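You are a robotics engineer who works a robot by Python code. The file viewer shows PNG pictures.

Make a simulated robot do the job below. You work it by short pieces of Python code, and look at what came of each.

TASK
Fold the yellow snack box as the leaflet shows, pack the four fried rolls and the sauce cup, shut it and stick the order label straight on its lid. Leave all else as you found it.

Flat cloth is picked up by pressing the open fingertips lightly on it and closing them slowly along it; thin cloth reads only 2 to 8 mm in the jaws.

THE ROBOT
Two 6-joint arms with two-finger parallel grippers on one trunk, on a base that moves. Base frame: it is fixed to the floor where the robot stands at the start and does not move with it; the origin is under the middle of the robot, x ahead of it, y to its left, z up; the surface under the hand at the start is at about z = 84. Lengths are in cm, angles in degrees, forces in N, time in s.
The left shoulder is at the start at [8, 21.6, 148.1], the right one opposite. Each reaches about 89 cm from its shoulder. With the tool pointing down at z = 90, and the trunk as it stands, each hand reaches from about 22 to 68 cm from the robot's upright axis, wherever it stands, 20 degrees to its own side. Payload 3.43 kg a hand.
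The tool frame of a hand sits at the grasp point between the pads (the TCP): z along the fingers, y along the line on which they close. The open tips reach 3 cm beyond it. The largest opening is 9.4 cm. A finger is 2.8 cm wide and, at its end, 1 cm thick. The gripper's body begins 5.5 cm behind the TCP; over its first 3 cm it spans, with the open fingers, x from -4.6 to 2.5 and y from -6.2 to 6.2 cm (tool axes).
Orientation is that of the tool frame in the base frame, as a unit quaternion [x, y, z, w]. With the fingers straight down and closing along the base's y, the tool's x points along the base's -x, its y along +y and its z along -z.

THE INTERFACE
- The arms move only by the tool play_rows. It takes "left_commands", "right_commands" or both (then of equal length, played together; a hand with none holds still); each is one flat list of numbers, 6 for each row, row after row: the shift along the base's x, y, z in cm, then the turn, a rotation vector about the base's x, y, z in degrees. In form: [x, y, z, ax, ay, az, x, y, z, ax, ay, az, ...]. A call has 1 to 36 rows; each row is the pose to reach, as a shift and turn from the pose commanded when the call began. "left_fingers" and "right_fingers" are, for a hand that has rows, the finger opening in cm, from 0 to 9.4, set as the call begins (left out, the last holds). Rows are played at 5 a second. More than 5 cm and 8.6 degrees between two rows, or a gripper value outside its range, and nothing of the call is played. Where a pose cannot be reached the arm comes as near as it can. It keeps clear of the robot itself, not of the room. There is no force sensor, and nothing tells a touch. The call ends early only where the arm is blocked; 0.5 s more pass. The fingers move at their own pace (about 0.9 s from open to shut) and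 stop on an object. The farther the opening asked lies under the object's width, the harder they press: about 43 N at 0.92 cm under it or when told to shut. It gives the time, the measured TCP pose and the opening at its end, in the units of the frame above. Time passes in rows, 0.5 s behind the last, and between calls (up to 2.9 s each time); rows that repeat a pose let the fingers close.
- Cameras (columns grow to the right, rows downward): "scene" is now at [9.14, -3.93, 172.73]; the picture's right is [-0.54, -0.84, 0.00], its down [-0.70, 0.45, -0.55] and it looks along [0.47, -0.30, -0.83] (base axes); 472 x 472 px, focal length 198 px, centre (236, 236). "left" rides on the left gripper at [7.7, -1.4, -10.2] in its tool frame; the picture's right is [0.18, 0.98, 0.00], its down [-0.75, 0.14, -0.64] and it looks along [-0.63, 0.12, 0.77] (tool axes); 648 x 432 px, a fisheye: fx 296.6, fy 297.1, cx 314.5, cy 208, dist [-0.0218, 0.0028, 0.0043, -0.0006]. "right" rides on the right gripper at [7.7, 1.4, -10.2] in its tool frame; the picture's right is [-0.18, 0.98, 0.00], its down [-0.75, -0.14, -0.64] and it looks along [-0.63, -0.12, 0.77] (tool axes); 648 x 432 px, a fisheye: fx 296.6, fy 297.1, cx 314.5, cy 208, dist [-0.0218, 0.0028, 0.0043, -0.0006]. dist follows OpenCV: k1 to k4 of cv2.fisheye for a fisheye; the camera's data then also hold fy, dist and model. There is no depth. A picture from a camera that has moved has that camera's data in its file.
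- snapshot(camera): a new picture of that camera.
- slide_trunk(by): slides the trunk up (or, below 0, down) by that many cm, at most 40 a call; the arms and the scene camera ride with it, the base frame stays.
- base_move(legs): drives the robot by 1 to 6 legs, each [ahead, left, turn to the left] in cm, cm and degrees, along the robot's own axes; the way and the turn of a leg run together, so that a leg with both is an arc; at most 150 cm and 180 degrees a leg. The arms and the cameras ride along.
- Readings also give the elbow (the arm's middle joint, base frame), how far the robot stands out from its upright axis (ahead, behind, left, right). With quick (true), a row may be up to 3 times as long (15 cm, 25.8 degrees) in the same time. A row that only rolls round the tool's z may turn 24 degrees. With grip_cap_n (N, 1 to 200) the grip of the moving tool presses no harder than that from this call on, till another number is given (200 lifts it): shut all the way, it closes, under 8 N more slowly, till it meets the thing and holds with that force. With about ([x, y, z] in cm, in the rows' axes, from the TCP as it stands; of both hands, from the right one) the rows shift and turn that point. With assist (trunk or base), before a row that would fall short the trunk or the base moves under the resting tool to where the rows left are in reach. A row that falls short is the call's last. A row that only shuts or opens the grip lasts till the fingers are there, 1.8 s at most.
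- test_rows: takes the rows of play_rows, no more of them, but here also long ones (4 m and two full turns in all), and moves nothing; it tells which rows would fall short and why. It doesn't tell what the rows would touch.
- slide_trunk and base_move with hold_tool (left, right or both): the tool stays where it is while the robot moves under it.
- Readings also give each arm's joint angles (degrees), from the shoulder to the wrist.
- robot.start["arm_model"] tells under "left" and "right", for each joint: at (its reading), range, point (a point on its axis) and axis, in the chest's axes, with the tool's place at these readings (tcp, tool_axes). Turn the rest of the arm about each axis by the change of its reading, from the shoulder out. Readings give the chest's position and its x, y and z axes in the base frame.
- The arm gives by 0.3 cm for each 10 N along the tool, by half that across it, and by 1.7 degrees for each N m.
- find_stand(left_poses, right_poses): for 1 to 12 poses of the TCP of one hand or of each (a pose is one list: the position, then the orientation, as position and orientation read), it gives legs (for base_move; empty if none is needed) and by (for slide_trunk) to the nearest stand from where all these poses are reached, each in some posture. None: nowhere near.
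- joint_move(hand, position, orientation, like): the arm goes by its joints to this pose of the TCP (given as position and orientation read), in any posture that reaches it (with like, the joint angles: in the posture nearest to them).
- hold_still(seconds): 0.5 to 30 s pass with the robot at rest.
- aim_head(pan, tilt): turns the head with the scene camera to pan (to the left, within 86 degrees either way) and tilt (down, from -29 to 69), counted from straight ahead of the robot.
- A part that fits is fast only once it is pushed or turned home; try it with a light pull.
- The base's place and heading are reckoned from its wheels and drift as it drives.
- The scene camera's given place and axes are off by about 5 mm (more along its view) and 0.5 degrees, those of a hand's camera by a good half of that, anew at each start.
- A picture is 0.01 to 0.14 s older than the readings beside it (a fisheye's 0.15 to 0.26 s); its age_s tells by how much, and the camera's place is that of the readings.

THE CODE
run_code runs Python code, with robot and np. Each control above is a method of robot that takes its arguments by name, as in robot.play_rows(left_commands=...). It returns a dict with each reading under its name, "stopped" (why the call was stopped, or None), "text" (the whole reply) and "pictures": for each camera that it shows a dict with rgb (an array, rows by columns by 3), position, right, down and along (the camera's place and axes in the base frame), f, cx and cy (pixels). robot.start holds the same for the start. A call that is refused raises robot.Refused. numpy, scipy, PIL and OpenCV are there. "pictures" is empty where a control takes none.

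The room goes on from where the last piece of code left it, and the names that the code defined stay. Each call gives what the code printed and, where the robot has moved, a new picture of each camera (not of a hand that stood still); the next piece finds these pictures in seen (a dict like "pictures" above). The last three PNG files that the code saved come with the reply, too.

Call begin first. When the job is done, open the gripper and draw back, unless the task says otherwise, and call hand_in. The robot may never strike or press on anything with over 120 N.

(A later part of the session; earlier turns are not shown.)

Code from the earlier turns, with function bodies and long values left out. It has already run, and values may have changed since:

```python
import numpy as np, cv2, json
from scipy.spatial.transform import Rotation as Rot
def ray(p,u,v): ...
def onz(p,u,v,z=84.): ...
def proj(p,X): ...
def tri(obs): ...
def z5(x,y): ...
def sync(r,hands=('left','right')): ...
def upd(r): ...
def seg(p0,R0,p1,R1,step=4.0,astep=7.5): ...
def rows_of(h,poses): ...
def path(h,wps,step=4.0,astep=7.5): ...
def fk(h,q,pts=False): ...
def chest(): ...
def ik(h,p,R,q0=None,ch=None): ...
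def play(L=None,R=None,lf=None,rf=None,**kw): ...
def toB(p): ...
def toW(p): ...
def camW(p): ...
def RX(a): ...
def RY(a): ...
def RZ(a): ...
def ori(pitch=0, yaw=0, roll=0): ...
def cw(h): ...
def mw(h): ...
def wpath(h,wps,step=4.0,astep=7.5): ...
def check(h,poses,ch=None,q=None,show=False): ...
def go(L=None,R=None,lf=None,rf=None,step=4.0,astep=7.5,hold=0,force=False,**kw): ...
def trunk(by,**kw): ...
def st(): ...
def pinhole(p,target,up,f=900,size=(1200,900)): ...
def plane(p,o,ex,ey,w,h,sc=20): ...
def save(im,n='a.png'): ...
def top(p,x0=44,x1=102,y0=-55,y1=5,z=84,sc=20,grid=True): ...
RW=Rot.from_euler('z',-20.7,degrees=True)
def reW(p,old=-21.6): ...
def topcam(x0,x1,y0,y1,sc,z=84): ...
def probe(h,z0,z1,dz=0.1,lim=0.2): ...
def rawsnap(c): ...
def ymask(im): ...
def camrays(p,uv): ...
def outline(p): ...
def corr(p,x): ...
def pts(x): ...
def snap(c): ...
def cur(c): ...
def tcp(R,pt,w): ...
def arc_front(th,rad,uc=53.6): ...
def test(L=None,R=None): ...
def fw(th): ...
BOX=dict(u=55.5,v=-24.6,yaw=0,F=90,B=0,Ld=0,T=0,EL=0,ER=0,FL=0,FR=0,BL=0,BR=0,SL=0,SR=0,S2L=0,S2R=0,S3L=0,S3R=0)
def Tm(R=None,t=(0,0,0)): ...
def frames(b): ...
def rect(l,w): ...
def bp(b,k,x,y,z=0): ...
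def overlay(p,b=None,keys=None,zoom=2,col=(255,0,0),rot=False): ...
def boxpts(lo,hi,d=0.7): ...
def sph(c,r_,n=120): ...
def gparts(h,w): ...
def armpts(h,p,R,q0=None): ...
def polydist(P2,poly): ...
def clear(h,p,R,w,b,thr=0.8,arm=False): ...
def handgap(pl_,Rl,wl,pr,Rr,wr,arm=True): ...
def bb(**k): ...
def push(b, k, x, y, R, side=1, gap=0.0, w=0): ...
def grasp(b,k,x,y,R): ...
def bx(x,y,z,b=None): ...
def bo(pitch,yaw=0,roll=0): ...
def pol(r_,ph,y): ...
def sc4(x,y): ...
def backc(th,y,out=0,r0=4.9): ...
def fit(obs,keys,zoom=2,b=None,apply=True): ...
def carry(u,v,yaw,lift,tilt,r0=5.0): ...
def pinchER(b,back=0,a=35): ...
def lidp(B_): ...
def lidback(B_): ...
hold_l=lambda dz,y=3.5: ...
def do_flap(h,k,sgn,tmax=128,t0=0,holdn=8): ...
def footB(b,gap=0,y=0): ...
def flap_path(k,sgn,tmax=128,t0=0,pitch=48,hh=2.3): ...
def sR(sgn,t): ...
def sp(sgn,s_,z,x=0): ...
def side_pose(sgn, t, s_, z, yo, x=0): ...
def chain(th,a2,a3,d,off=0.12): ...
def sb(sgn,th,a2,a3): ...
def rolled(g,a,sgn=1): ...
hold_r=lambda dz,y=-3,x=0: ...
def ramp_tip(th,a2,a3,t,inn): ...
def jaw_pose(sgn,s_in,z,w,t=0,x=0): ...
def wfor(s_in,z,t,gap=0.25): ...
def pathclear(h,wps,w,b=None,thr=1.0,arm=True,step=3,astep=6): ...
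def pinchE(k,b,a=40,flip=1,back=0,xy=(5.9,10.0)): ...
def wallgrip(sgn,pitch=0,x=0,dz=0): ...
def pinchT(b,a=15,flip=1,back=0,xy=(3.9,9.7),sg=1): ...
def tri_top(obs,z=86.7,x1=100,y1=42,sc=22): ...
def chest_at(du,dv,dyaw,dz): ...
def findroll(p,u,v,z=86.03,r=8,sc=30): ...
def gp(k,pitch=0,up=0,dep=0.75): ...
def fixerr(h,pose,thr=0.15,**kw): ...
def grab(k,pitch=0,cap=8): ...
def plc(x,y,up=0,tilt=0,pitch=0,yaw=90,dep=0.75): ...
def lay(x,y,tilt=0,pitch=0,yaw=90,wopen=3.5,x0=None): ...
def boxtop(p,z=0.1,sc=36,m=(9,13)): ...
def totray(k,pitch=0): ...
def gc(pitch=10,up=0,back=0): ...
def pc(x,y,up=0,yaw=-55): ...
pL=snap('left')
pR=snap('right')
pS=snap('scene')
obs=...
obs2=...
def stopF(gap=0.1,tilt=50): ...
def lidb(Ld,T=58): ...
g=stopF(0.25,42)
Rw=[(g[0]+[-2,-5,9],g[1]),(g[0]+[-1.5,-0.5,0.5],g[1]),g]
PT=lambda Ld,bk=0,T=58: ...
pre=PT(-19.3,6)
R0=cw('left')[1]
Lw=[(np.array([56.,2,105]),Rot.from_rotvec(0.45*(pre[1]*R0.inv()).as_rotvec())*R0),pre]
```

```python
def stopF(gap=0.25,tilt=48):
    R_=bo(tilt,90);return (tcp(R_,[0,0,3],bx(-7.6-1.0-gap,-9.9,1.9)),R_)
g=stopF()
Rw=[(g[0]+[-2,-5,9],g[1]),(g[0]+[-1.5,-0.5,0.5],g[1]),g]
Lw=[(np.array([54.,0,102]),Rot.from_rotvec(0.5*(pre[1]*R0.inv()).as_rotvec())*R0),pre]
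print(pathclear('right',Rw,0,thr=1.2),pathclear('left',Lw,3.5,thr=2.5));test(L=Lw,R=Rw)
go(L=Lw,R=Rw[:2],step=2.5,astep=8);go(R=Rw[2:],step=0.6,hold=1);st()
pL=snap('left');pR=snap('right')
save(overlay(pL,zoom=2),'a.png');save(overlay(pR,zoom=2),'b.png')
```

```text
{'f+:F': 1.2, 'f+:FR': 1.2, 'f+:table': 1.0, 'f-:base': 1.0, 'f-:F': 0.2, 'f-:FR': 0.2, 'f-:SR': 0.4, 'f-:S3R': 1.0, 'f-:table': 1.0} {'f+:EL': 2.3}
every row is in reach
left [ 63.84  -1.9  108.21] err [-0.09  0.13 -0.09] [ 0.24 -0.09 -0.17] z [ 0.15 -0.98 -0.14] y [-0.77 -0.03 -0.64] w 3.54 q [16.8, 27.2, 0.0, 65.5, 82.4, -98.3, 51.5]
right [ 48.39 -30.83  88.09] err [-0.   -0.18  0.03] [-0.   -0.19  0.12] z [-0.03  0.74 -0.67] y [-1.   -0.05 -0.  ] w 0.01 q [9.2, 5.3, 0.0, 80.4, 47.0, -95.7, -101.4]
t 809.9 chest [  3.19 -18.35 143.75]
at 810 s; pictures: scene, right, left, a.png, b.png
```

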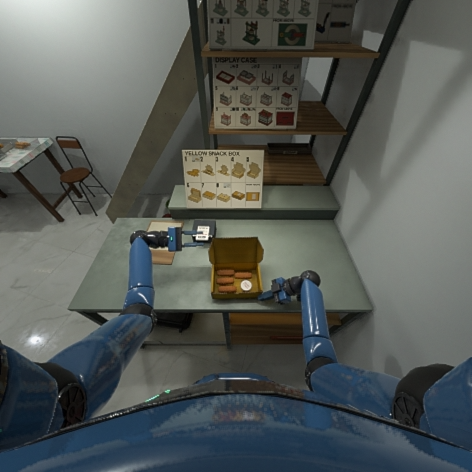

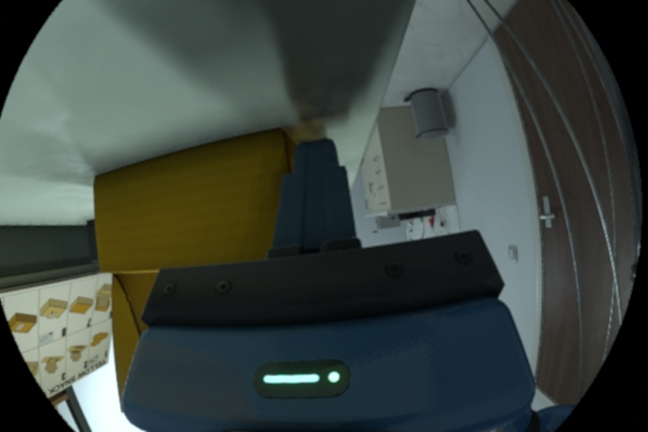

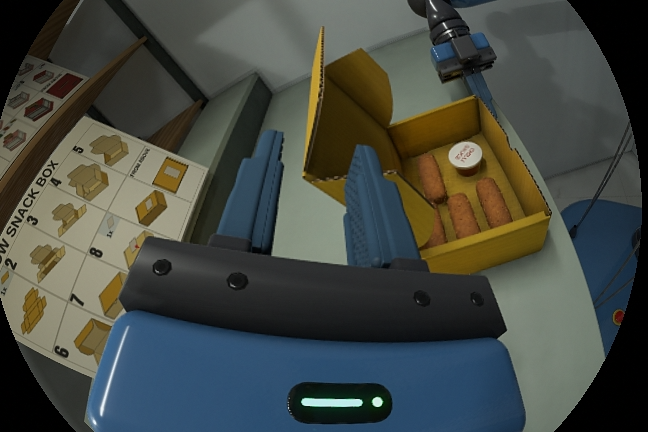

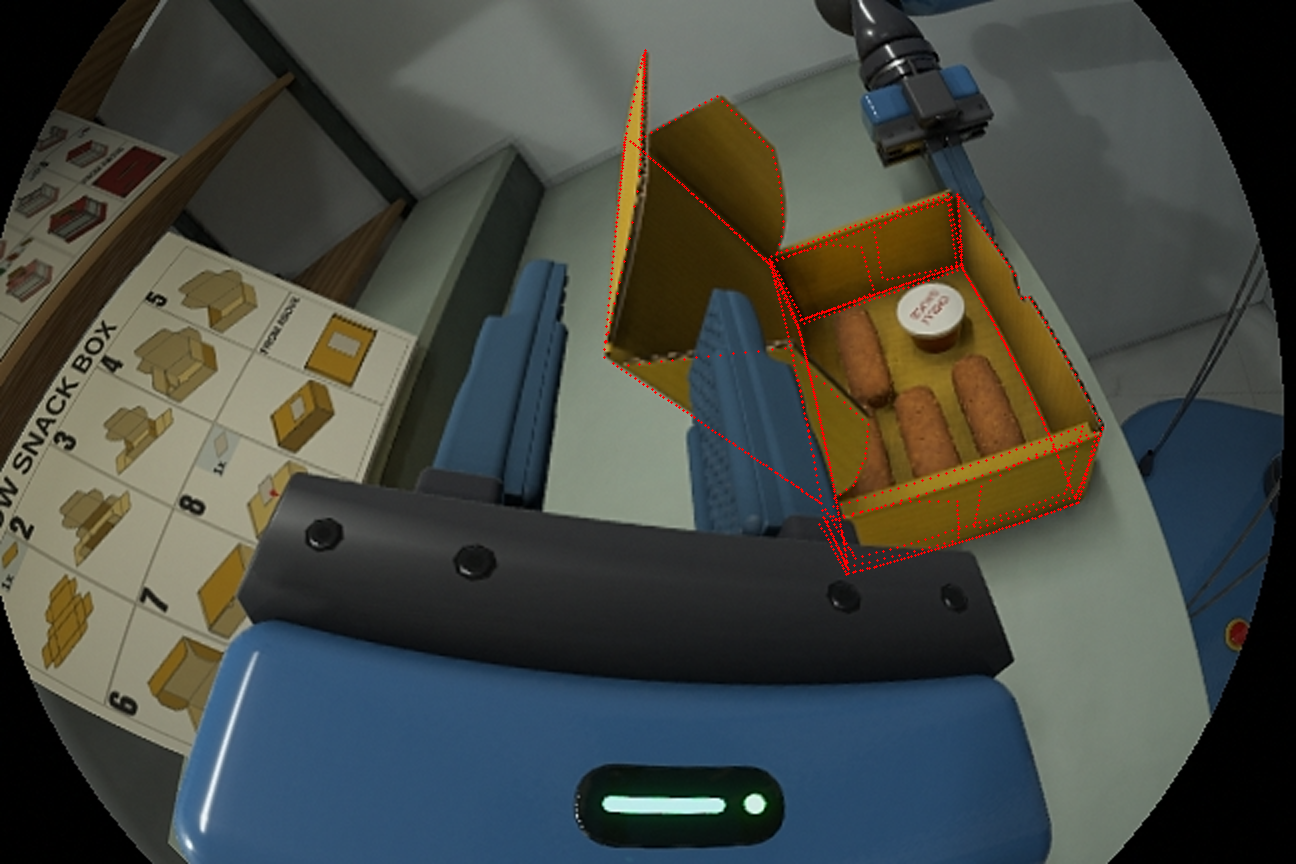

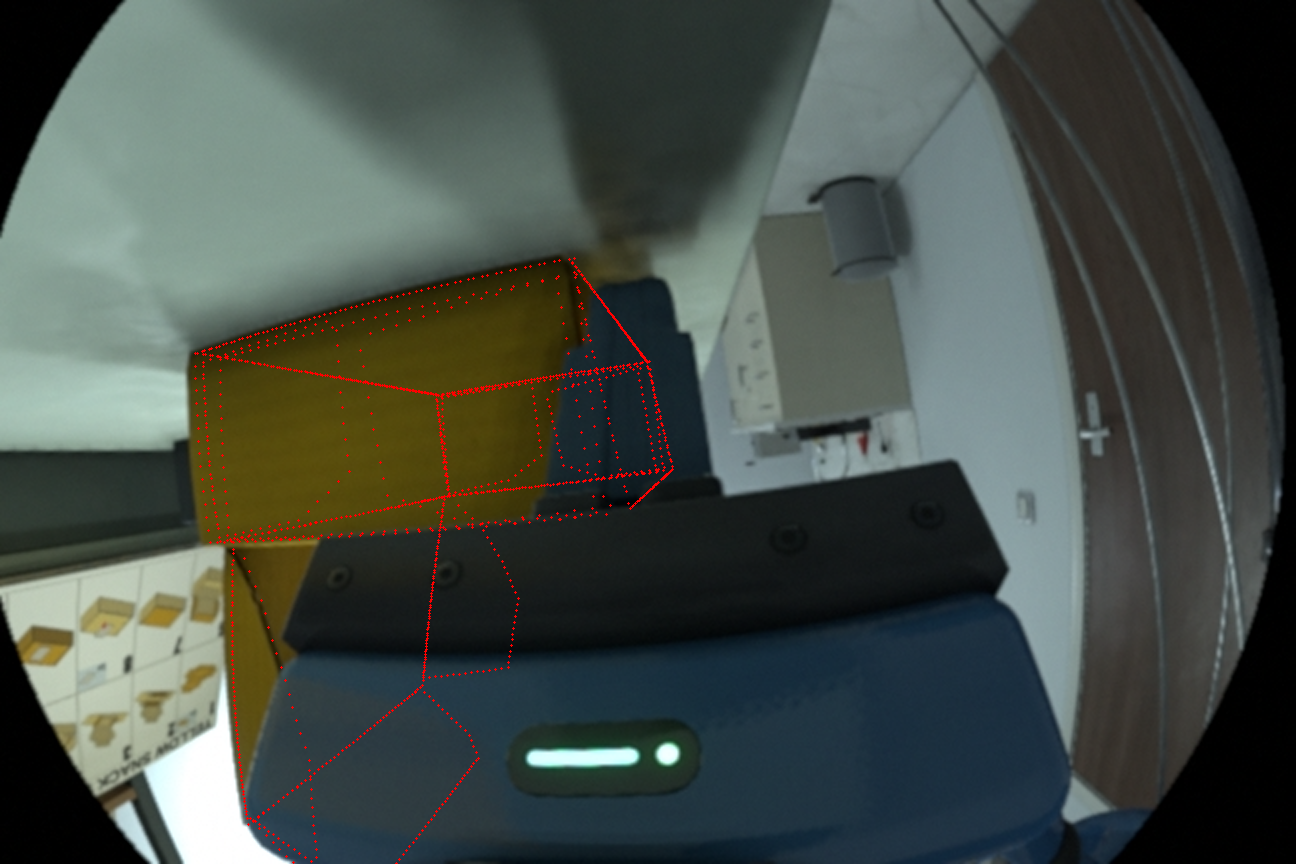

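```python
go(L=[PT(-19.3)],step=1.5)
go(L=[cw('left')],lf=0,hold=8,grip_cap_n=25);st()
go(L=[PT(a) for a in list(range(-15,13,3))],step=0.9,astep=3.1,hold=2);st()
save(overlay(snap('left'),lidb(12),zoom=2),'a.png')
go(L=[PT(a) for a in (15,17.5,20,22.5,25)],step=0.7,astep=2.6,hold=2);st()
save(overlay(snap('left'),lidb(25),zoom=2),'b.png');save(overlay(snap('right'),lidb(25),zoom=2),'c.png')
```

```text
left [ 64.95  -7.94 107.31] err [ 0.09 -0.05 -0.19] [ 0.24 -0.14  0.01] z [ 0.16 -0.98 -0.14] y [-0.77 -0.03 -0.64] w 0.18 q [9.9, 26.4, 0.0, 65.6, 82.1, -91.1, 51.5]
right [ 48.38 -30.83  88.07] err [-0.01 -0.18  0.01] [-0.   -0.19  0.12] z [-0.03  0.74 -0.67] y [-1.   -0.05 -0.  ] w 0.01 q [9.2, 5.3, 0.0, 80.4, 47.0, -95.7, -101.4]
t 814.3 chest [  3.22 -18.36 143.75]
left [ 56.13  -7.97 105.84] err [ 0.1   0.33 -0.1 ] [ 0.03 -0.14  0.28] z [ 0.21 -0.98 -0.06] y [-0.32 -0.02 -0.95] w 0.18 q [12.0, 9.3, 0.0, 84.7, 86.7, -89.8, 22.7]
right [ 48.34 -30.83  88.08] err [-0.05 -0.18  0.02] [-0.   -0.19  0.12] z [-0.03  0.74 -0.67] y [-1.   -0.05 -0.  ] w 0.01 q [9.2, 5.3, 0.0, 80.4, 47.0, -95.7, -101.4]
t 817.0 chest [  3.18 -18.37 143.76]
left [ 53.06  -8.18 104.07] err [0.21 0.26 0.13] [-0.1  -0.37  0.79] z [ 0.23 -0.97 -0.02] y [-0.1  -0.01 -1.  ] w 0.18 q [12.8, 4.0, 0.0, 86.5, 89.2, -89.4, 6.0]
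right [ 48.34 -30.84  88.08] err [-0.05 -0.19  0.02] [-0.   -0.19  0.12] z [-0.03  0.74 -0.67] y [-1.   -0.05 -0.  ] w 0.01 q [9.2, 5.2, 0.0, 80.4, 47.0, -95.7, -101.4]
t 819.5 chest [  3.18 -18.33 143.75]
at 820 s; pictures: scene, left, a.png, b.png, c.png
```

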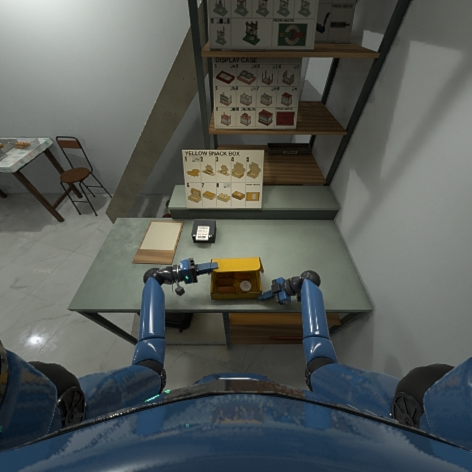

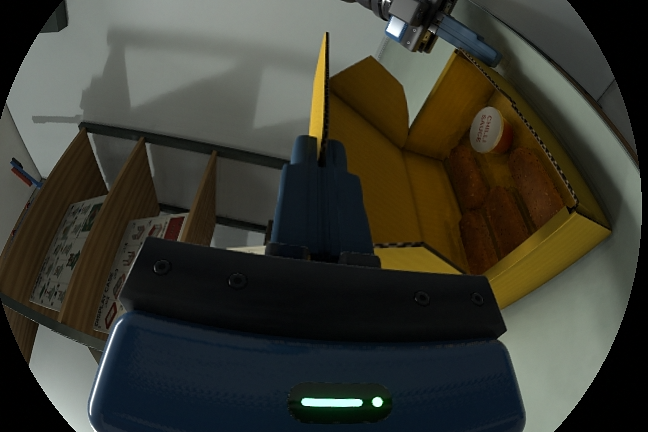

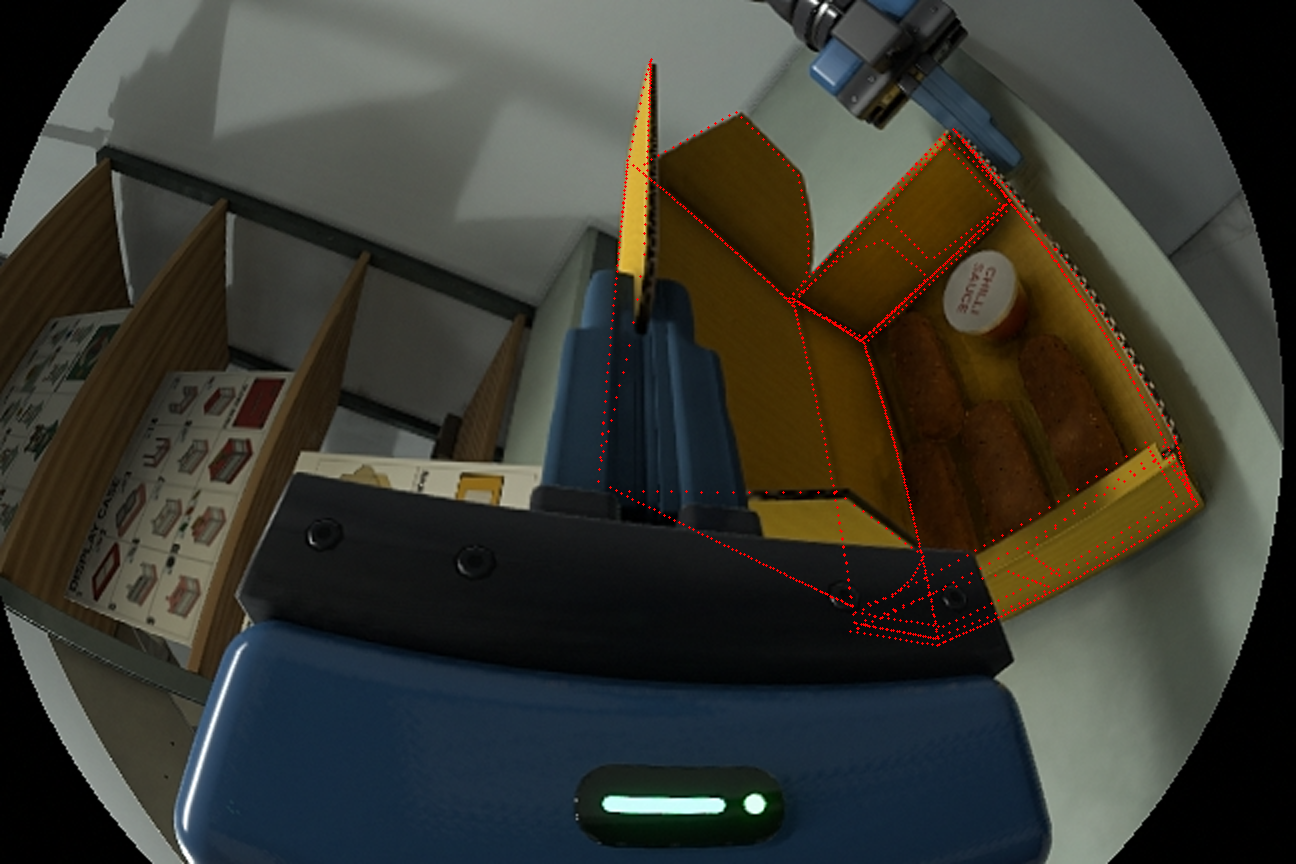

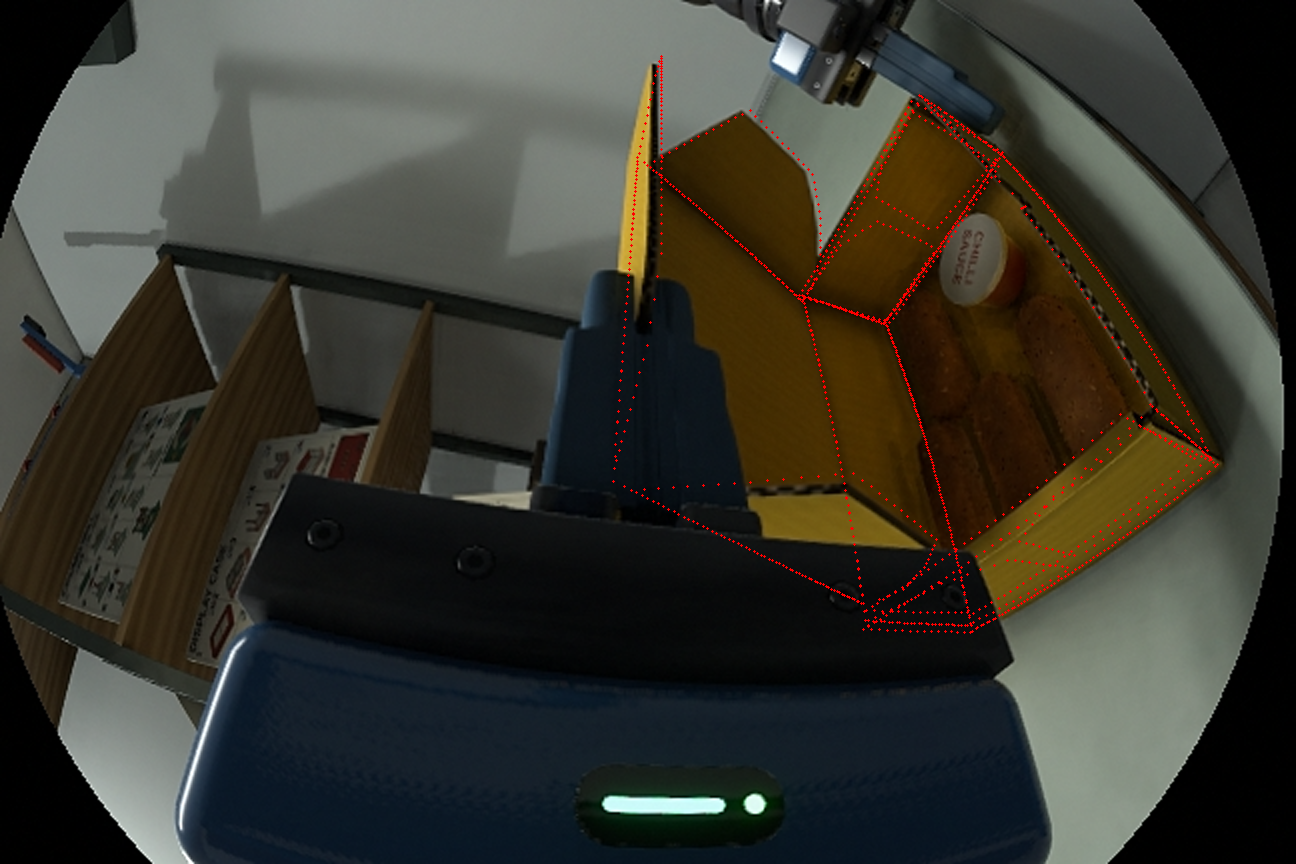

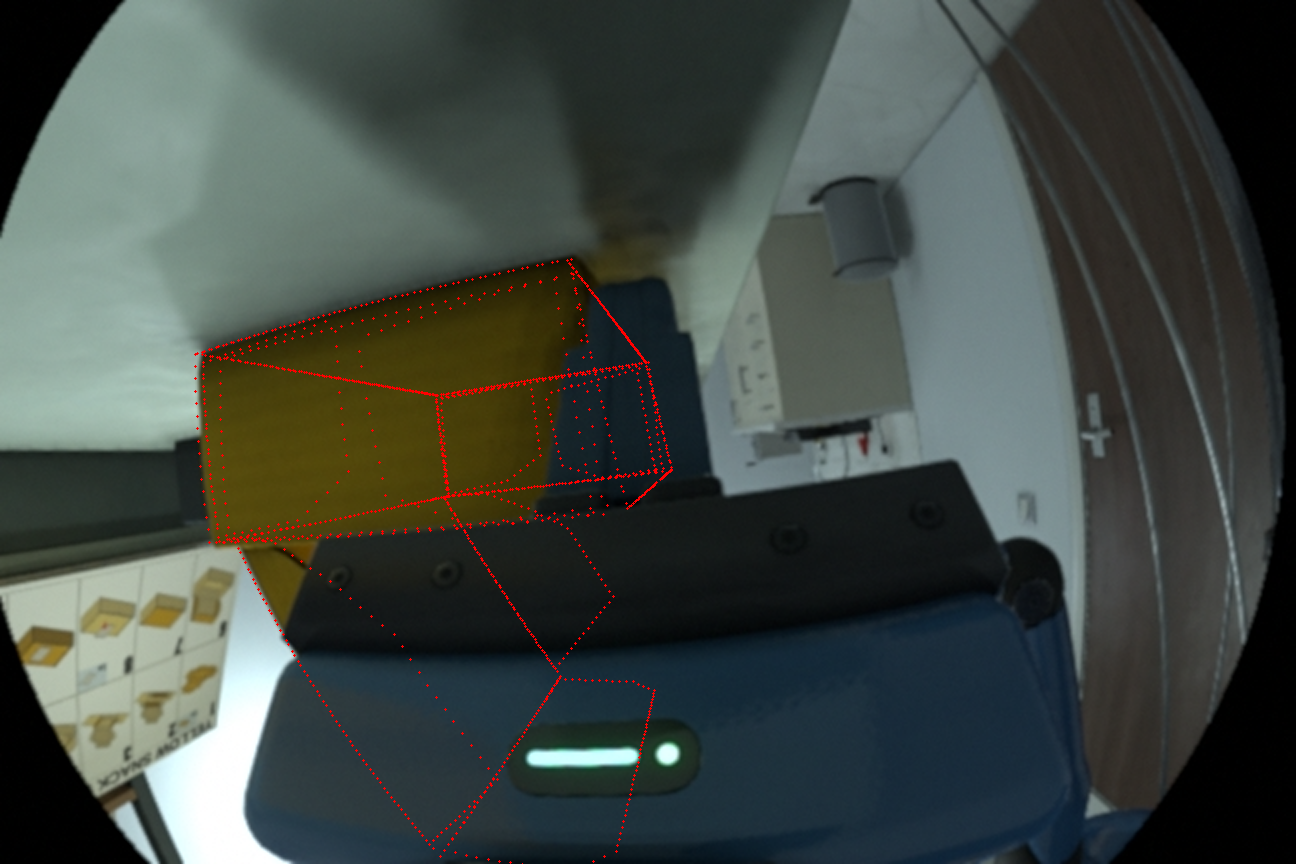

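```python
BOX['u']-=0.2
go(L=[PT(a) for a in (27,29,31,33)],step=0.6,astep=2.1,hold=2);st()
pL=snap('left');pS=snap('scene')
save(overlay(pL,lidb(33),zoom=2),'a.png')
save(cv2.resize(pL['rgb'][40:200,340:520],None,fx=6,fy=6,interpolation=cv2.INTER_CUBIC),'b.png')
save(overlay(snap('right'),lidb(33),zoom=2),'c.png')
```

```text
left [ 51.49  -8.34 103.3 ] err [0.55 0.18 0.93] [-0.92 -2.4   1.34] z [ 0.24 -0.97  0.03] y [ 0.08 -0.01 -1.  ] w 0.39 q [13.3, 1.7, 0.0, 86.1, 91.7, -89.3, -6.3]
right [ 48.15 -30.84  88.05] err [-0.24 -0.19 -0.01] [ 0.04 -0.22  0.18] z [-0.03  0.74 -0.67] y [-1.   -0.05 -0.  ] w 0.01 q [9.2, 5.2, 0.0, 80.4, 46.9, -95.8, -101.5]
t 821.3 chest [  3.06 -18.19 143.62]
at 821 s; pictures: scene, left, a.png, b.png, c.png
```

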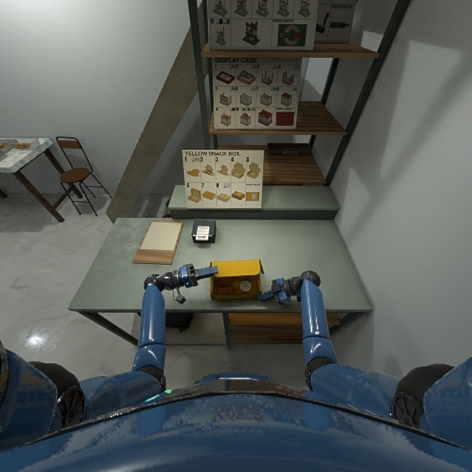

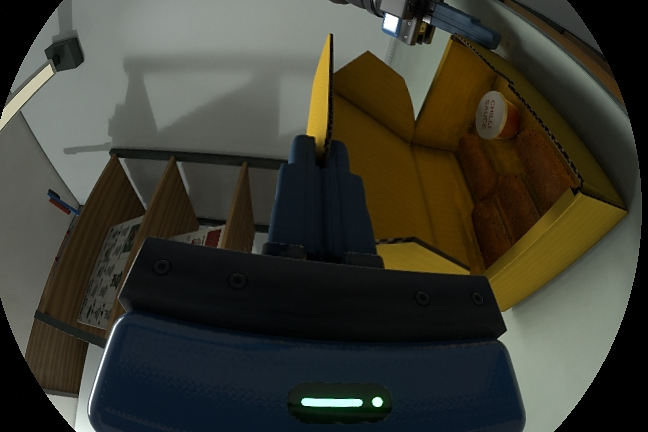

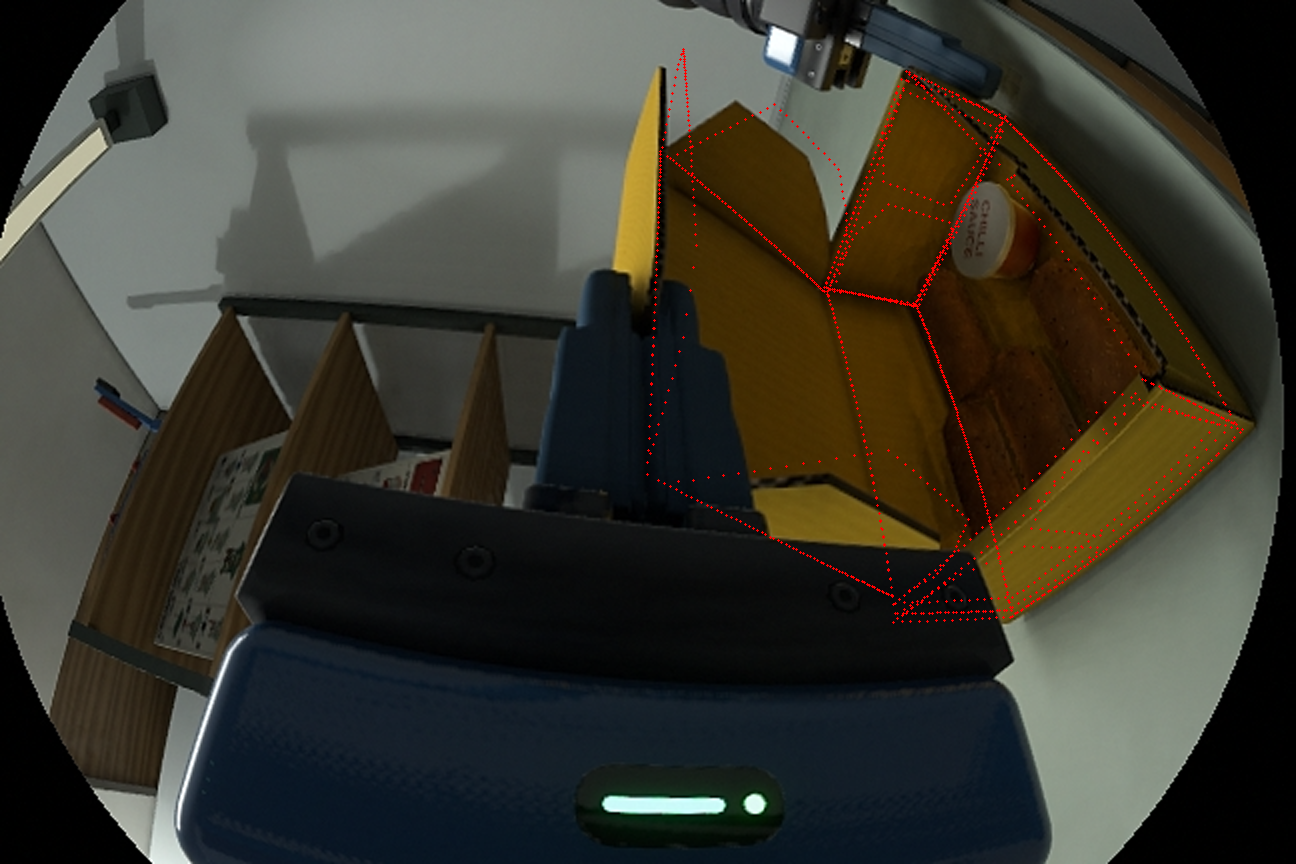

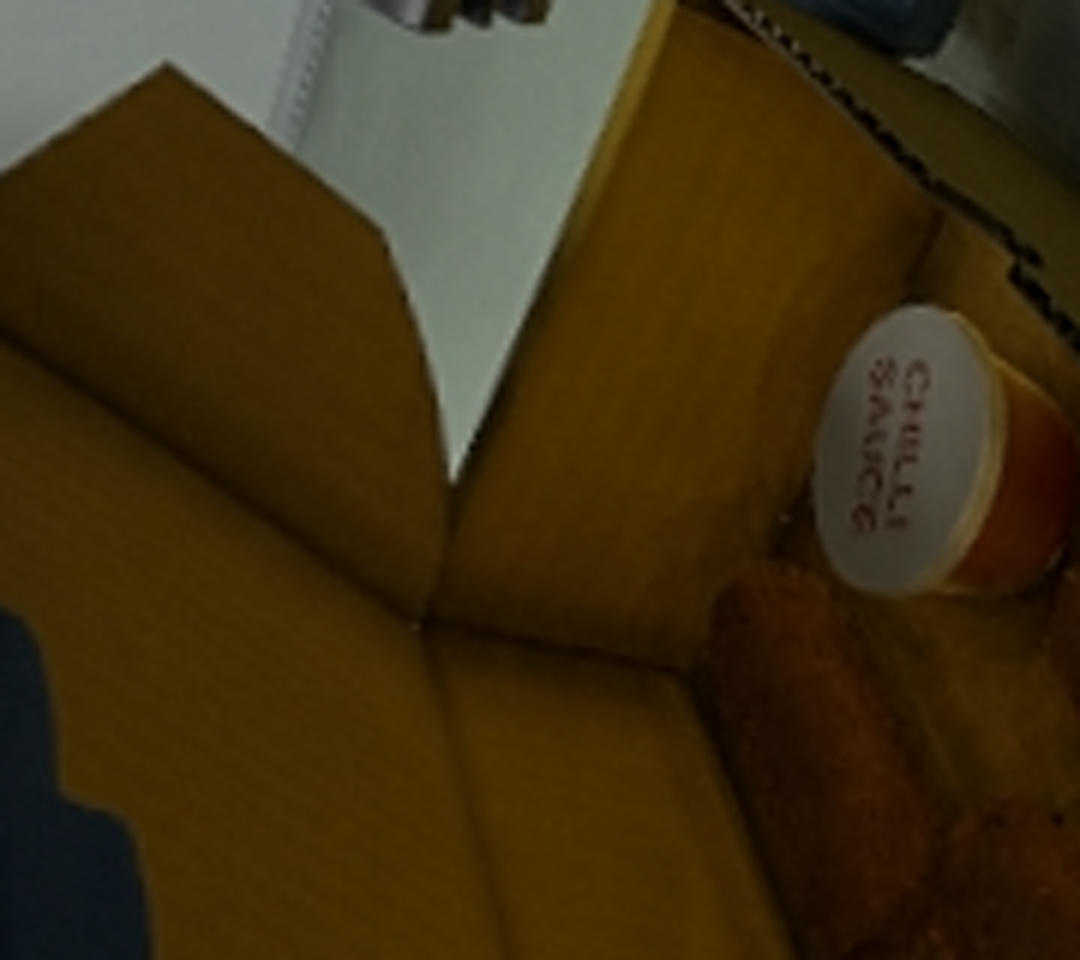

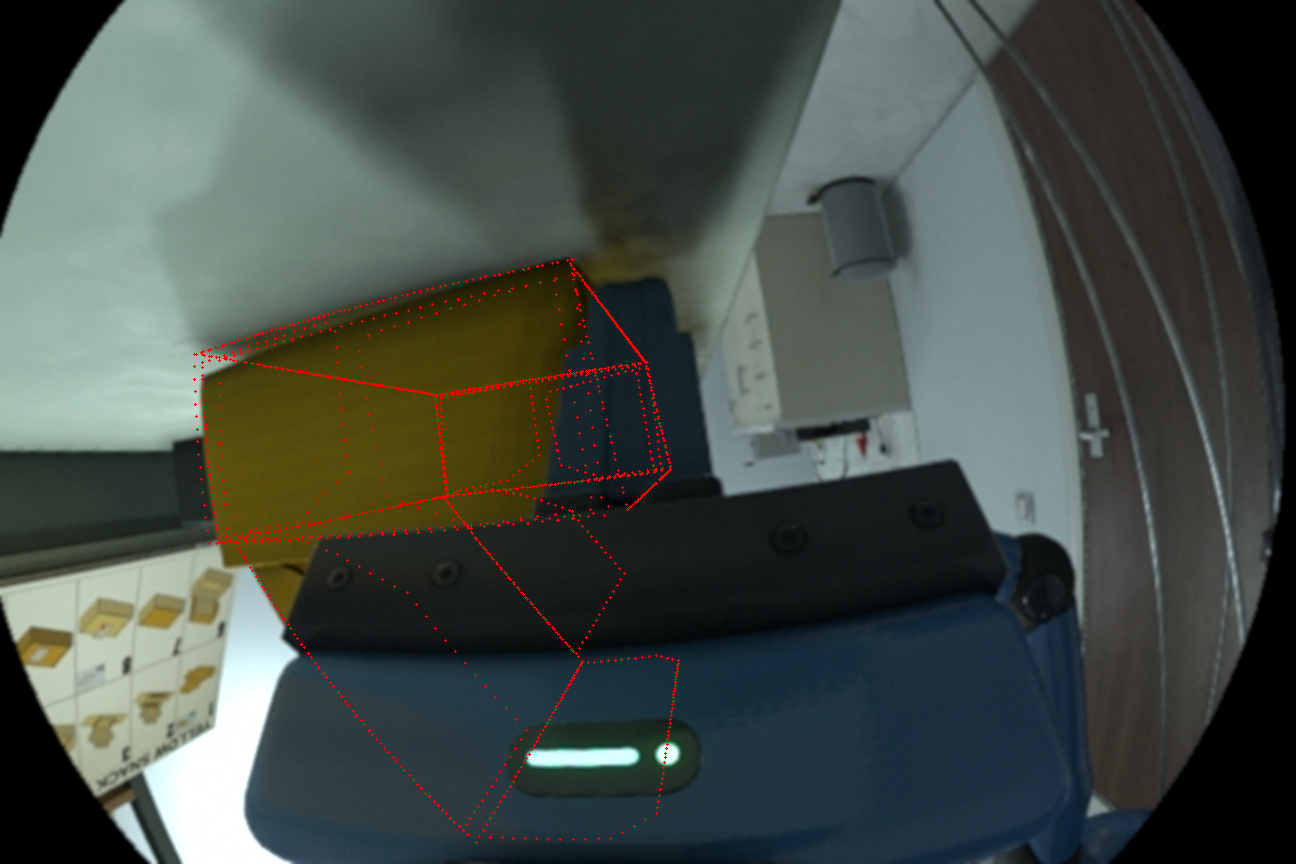

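```python
go(L=[PT(a) for a in (30,27,24,20,16,12,8,4,0,-4,-8,-12,-15)],step=1.2,astep=4.1,hold=2);st()
go(L=[cw('left')],lf=3.5,hold=2)
go(L=[PT(-15,6)],step=1.5,hold=2);st()
pL=snap('left');pR=snap('right')
save(overlay(pL,bb(Ld=-14),zoom=2),'a.png');save(overlay(pR,bb(Ld=-14),zoom=2),'b.png')
```

```text
left [ 63.61  -7.94 107.74] err [0.2  0.02 0.16] [ 0.11 -0.08  0.03] z [ 0.17 -0.98 -0.13] y [-0.72 -0.03 -0.7 ] w 0.19 q [10.2, 23.5, 0.0, 70.3, 82.8, -91.0, 49.2]
right [ 48.35 -30.8   88.23] err [-0.04 -0.15  0.17] [-0.03 -0.24 -0.01] z [-0.03  0.74 -0.67] y [-1.   -0.05 -0.  ] w 0.01 q [9.2, 5.3, 0.0, 80.4, 47.0, -95.7, -101.4]
t 824.5 chest [  3.22 -18.3  143.76]
left [ 62.55  -2.08 108.38] err [0.13 0.   0.05] [ 0.11 -0.08  0.03] z [ 0.17 -0.98 -0.13] y [-0.72 -0.03 -0.7 ] w 3.51 q [17.1, 24.2, 0.0, 70.4, 83.3, -97.9, 49.2]
right [ 48.34 -30.81  88.22] err [-0.05 -0.16  0.16] [-0.03 -0.24 -0.01] z [-0.03  0.74 -0.67] y [-1.   -0.05 -0.  ] w 0.01 q [9.2, 5.3, 0.0, 80.4, 47.0, -95.7, -101.4]
t 827.2 chest [  3.21 -18.31 143.76]
at 827 s; pictures: scene, left, a.png, b.png
```

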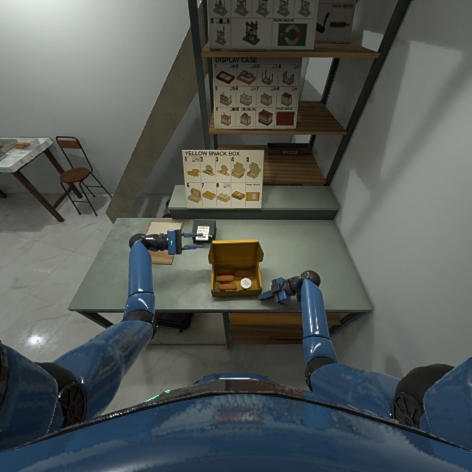

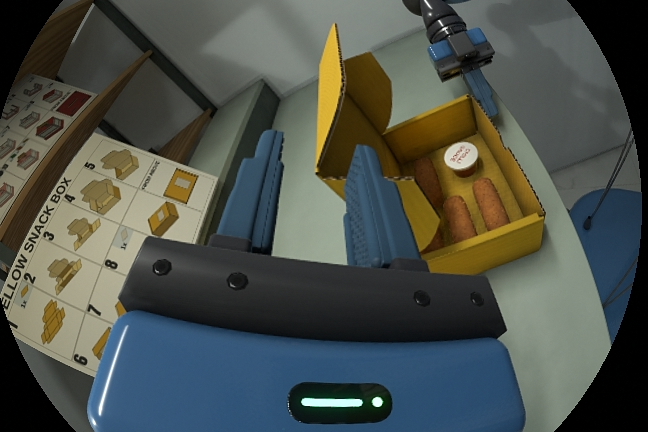

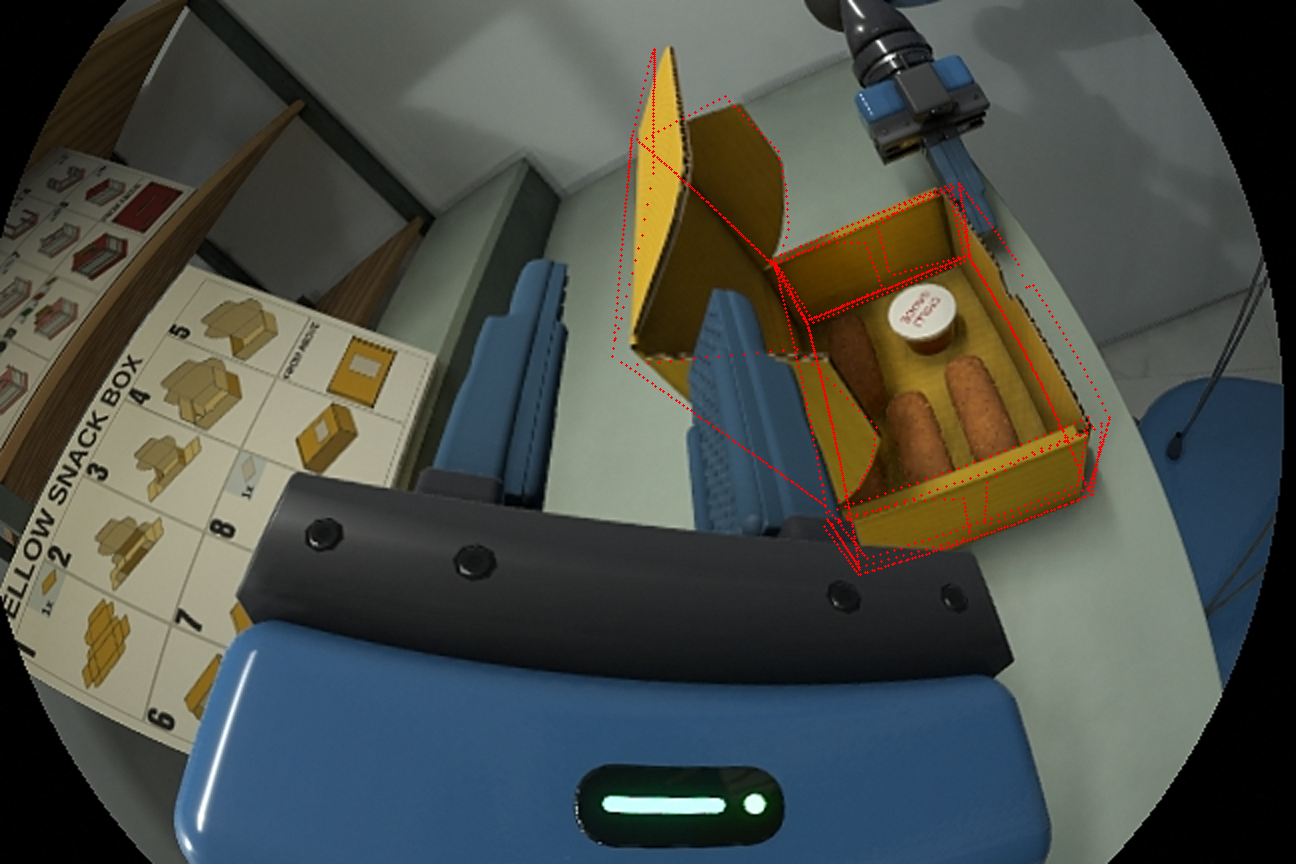

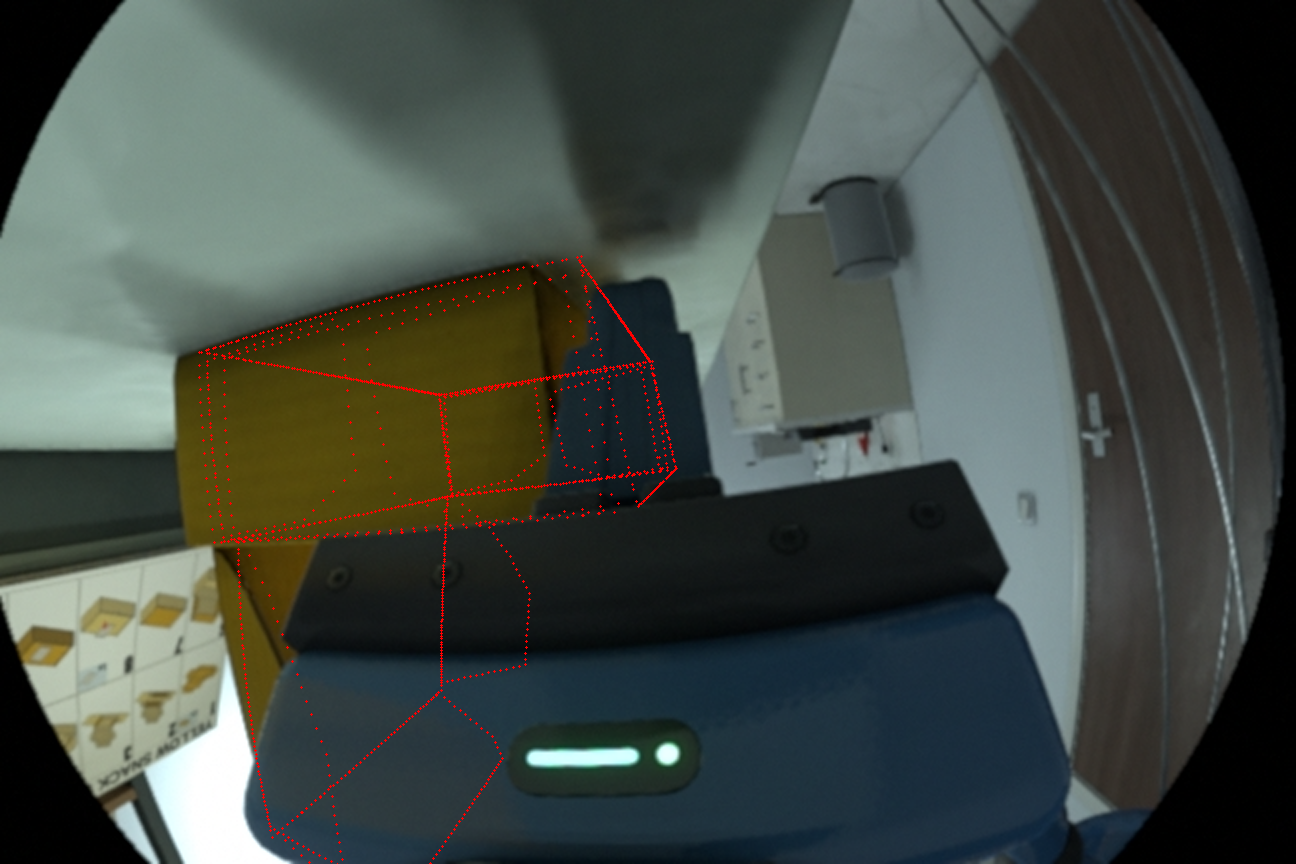

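```python
BOX['Ld']=-8
obs=[(pL,'SL',6.8,7.25,1088,432),(pL,'SL',0,7.25,1088,497),(pL,'SR',6.8,-7.25,945,188),(pL,'F',5.8,0,1012,300),(pL,'F',(6.8,-10.48),(6.8,-1),1063,370),(pL,'Ld',13.95,9.7,633,349),(pL,'EL',5.85,-11.3,828,357),(pL,'EL',5.85,-6,879,437),(pL,'ER',5.85,11.3,738,104),(pL,'ER',5.85,6,778,153),(pL,'T',4.8,-9.3,668,46),(pL,'T',6.25,7.9,688,178),(pL,'Ld',0,-9.7,775,262),
(pR,'SR',0,-7.25,530,263),(pR,'SR',0,7.25,176,357),(pR,'SR',6.8,7.25,187,546)]
fit(obs,['u','v','yaw','F','EL','ER','Ld','T'])
save(overlay(pL,zoom=2),'a.png')
for k,h,fl,sg in (('EL','left',-1,-1),('ER','right',1,1)):
  for a,xy in ((40,(6.1,10.0)),(30,(6.1,9.4))):
    q=None;print(k,a)
    for t,bk in ((BOX[k],5),(BOX[k],0),(100,0),(126,0)):
        b=bb(**{k:t});p_,R_=pinchE(k,b,a,fl,bk,xy);q,e=ik(h,toB(p_),RW*R_,q if q is not None else [0,10,0,100,0,-90,0])
        cl={kk:v for kk,v in clear(h,p_,R_,3 if bk else 0.5,b,thr=1.5,arm=True).items() if not(kk[0]=='f' and kk.endswith(k))}
        o=wallgrip(sg,0,-2)
        print('  ',t,q.round(),round(e,2),cl,handgap(p_,R_,0.5,*o,1) if h=='left' else handgap(*o,1,p_,R_,0.5))
```

```text
{'u': 57.52, 'v': -18.09, 'yaw': 3.2, 'F': 84.22, 'EL': 71.68, 'ER': 68.72, 'Ld': -5.97, 'T': 54.41} res [ -1.8  -0.1  -5.5   0.5  -4.8   0.5  -1.2  -3.8  -0.3  -1.   -4.   -1.6  -1.2   0.9   1.3  -1.2  -2.5   0.6   3.5  -2.1   5.2   1.1 -11.4  -7.1
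   6.    4.7   0.1   3.1   0.8   4.8  -1.9]
EL 40
   71.68 [ -8.  -4.   0. 123.   6. -74.  -5.] 0.0 {} 15.1
   71.68 [ -9.  -1.   0. 112.   6. -67.  -5.] 0.0 {} 14.0
   100 [-26.   4.   0. 107. -28. -75.  37.] 0.0 {} 8.3
   126 [-33.  17.   0.  90. -44. -91.  64.] 0.0 {'body:T': 0.3} 1.2
EL 30
   71.68 [ -8. -11.   0. 122.   8. -56.  -7.] 0.0 {} 16.0
   71.68 [ -9.  -5.   0. 111.   8. -51.  -7.] 0.0 {} 14.0
   100 [-28.   0.   0. 105. -37. -64.  44.] 0.0 {} 7.9
   126 [-36.  15.   0.  87. -54. -86.  70.] 0.0 {'f-:Ld': 1.4} 0.2
ER 40
   68.72 [ -4.  -1.   0. 119.  16. -76. -18.] 0.0 {} 15.8
   68.72 [ -6.   3.   0. 109.  16. -68. -18.] 0.0 {} 14.5
   100 [-24.   5.   0. 106. -23. -72.  30.] 0.0 {} 8.3
   126 [-33.  16.   0.  91. -42. -87.  59.] 0.0 {'body:T': 0.3} 1.3
ER 30
   68.72 [ -2.  -7.   0. 118.  23. -60. -24.] 0.0 {} 16.7
   68.72 [ -5.  -2.   0. 108.  21. -54. -23.] 0.0 {} 14.5
   100 [-26.   0.   0. 105. -31. -60.  37.] 0.0 {} 7.9
   126 [-36.  13.   0.  88. -52. -81.  65.] 0.0 {'f+:Ld': 1.4} 0.4
at 827 s; pictures: a.png
```

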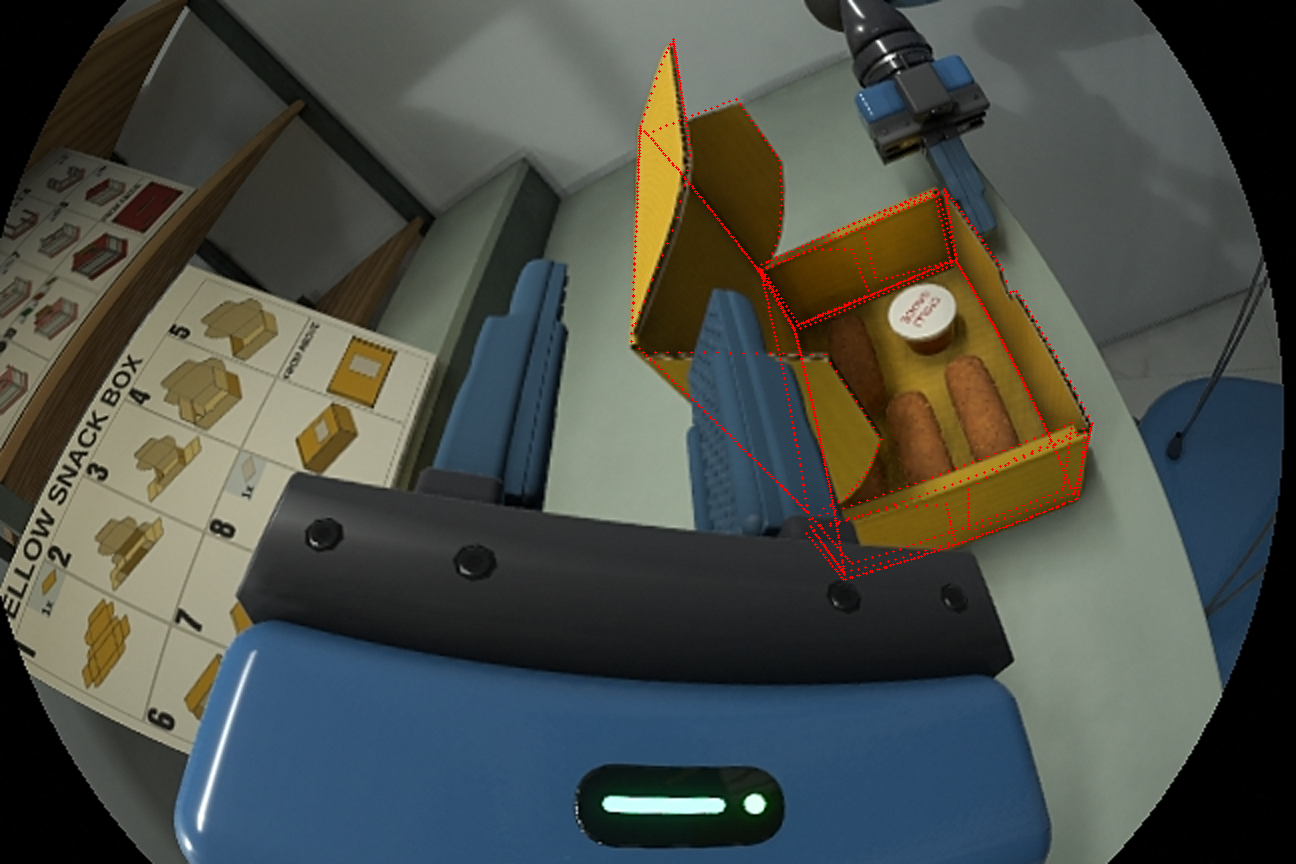

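```python
BOX['u']=57.45;BOX['yaw']=3.0
for a,xy in ((36,(6.2,9.7)),):
  b=bb(EL=126);p_,R_=pinchE('EL',b,a,-1,0,xy)
  print({kk:v for kk,v in clear('left',p_,R_,0.5,b,thr=1.5).items() if not(kk[0]=='f' and kk.endswith('EL'))})
  for pt in (0,20,40,55):
    for x in (-2.5,0):
        o=wallgrip(-1,pt,x,dz=0.0);q,e=ik('right',toB(o[0]),RW*o[1],[-15,10,0,90,0,-90,15])
        print(pt,x,q.round(),round(e,2),handgap(p_,R_,0.5,*o,1),{kk:v for kk,v in clear('right',*o,3,b,thr=1.0).items() if kk.split(':')[1] in('F','ER','Ld','T','table') or kk[0]!='f'})
  # holder on the front wall, leaning outward
  for tl in (30,45):
    R2=bo(tl,90);o=(tcp(R2,[0,0,3],bx(-7.65,-6,4.6)),R2);q,e=ik('right',toB(o[0]),RW*o[1],[0,10,0,90,30,-90,-80])
    print('front',tl,q.round(),round(e,2),handgap(p_,R_,0.5,*o,1),clear('right',*o,2,b,thr=1.0))
```

```text
{'body:T': 0.9}
0 -2.5 [ -14.   16.    0.   84.    0. -100.   11.] 0.0 0.5 {'body:ER': 0.1}
0 0 [-14.  21.   0.  78.   0. -98.  10.] 0.0 0.8 {'f-:ER': 0.4, 'body:ER': -0.1, 'wrist:T': 0.7, 'wrist:ER': -0.1}
20 -2.5 [-16.   4.   0.  98.  -5. -82.  13.] 0.0 0.1 {}
20 0 [-16.   8.   0.  93.  -4. -81.  12.] 0.0 0.2 {}
40 -2.5 [-19.  -7.   0. 103. -12. -57.  20.] 0.0 0.4 {}
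40 0 [-18.  -4.   0.  99. -12. -57.  18.] 0.0 0.2 {}
55 -2.5 [-22. -13.   0. 100. -27. -36.  33.] 0.0 3.2 {'f+:F': 0.0}
55 0 [-20.  -9.   0.  96. -25. -36.  30.] 0.0 1.8 {'f+:F': 0.8, 'body:F': 0.7, 'body:FR': 0.9}
front 30 [ -5.   7.   0.  92.  30. -96. -84.] 0.0 1.6 {'f+:F': 0.7, 'f-:F': 0.8, 'f-:S2R': 0.9, 'f-:S3R': 0.9}
front 45 [  2.   7.   0.  85.  45. -94. -92.] 0.0 4.2 {'f+:F': 0.7, 'f+:FR': 0.8, 'f-:F': 0.7, 'f-:FR': 0.3, 'f-:SR': 0.3, 'f-:S2R': -0.1, 'f-:S3R': 0.0}
at 827 s; pictures: none, as the robot has not moved
```

```python
def sideR(sg,b,dn=12):
    M=frames(b)['Ld'];e,yv,n=M[:3,0],M[:3,1],M[:3,2];a=np.radians(dn)
    z=-sg*yv*np.cos(a)-e*np.sin(a);x=e*np.cos(a)-sg*yv*np.sin(a);y=np.cross(z,x)
    return Rot.from_matrix(np.stack([x,y,z],1))
def pushE(k,t,gap=0,b=None):
    b=dict(b or BOX);b[k]=t;sg=1 if k=='EL' else -1
    return push(b,k,4.6,-sg*8.8,sideR(sg,b),gap=gap),b
for k,h in (('EL','left'),('ER','right')):
    q=[13,30,0,60,80,-100,80] if h=='left' else [13,30,0,60,80,-100,80]
    for t,gap in ((BOX[k],4),(BOX[k],0),(90,0),(120,0)):
        (p_,R_),b=pushE(k,t,gap);q,e=ik(h,toB(p_),RW*R_,q);print(k,t,p_.round(1),q.round(),round(e,2),clear(h,p_,R_,0,b,thr=1.5,arm=True))
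```

```text
EL 71.68 [ 61.4   0.7 100.6] [  19.   32.    0.   47.   74. -104.   80.] 0.0 {}
EL 71.68 [ 60.4  -3.2 100.7] [  16.   26.    0.   56.   76. -102.   84.] 0.0 {'f+:EL': 0.0, 'f-:EL': 0.3}
EL 90 [ 60.   -4.9 100.7] [  14.   25.    0.   59.   77. -100.   86.] 0.0 {'f+:EL': 0.0, 'f-:EL': 0.0}
EL 120 [ 60.3  -6.8 100.7] [ 12.  24.   0.  59.  77. -98.  87.] 0.0 {'f+:EL': 0.5, 'f-:EL': 0.0}
ER 68.72 [ 63.7 -36.5 100.6] [  17.   50.    0.   12.   69. -102.   63.] 0.15 {}
ER 68.72 [ 62.1 -32.9 100.7] [  14.   53.    0.    2.   70. -100.   57.] 1.17 {'f+:ER': 0.4, 'f-:ER': 0.0}
ER 90 [ 61.4 -30.9 100.7] [ 12.  53.   0.   2.  71. -99.  57.] 1.81 {'f+:ER': 0.0, 'f-:ER': 0.0}
ER 120 [ 61.4 -29.  100.7] [ 10.  53.   0.   2.  72. -98.  58.] 1.97 {'f+:ER': 0.0, 'f-:ER': 0.5}
at 827 s; pictures: none, as the robot has not moved
```

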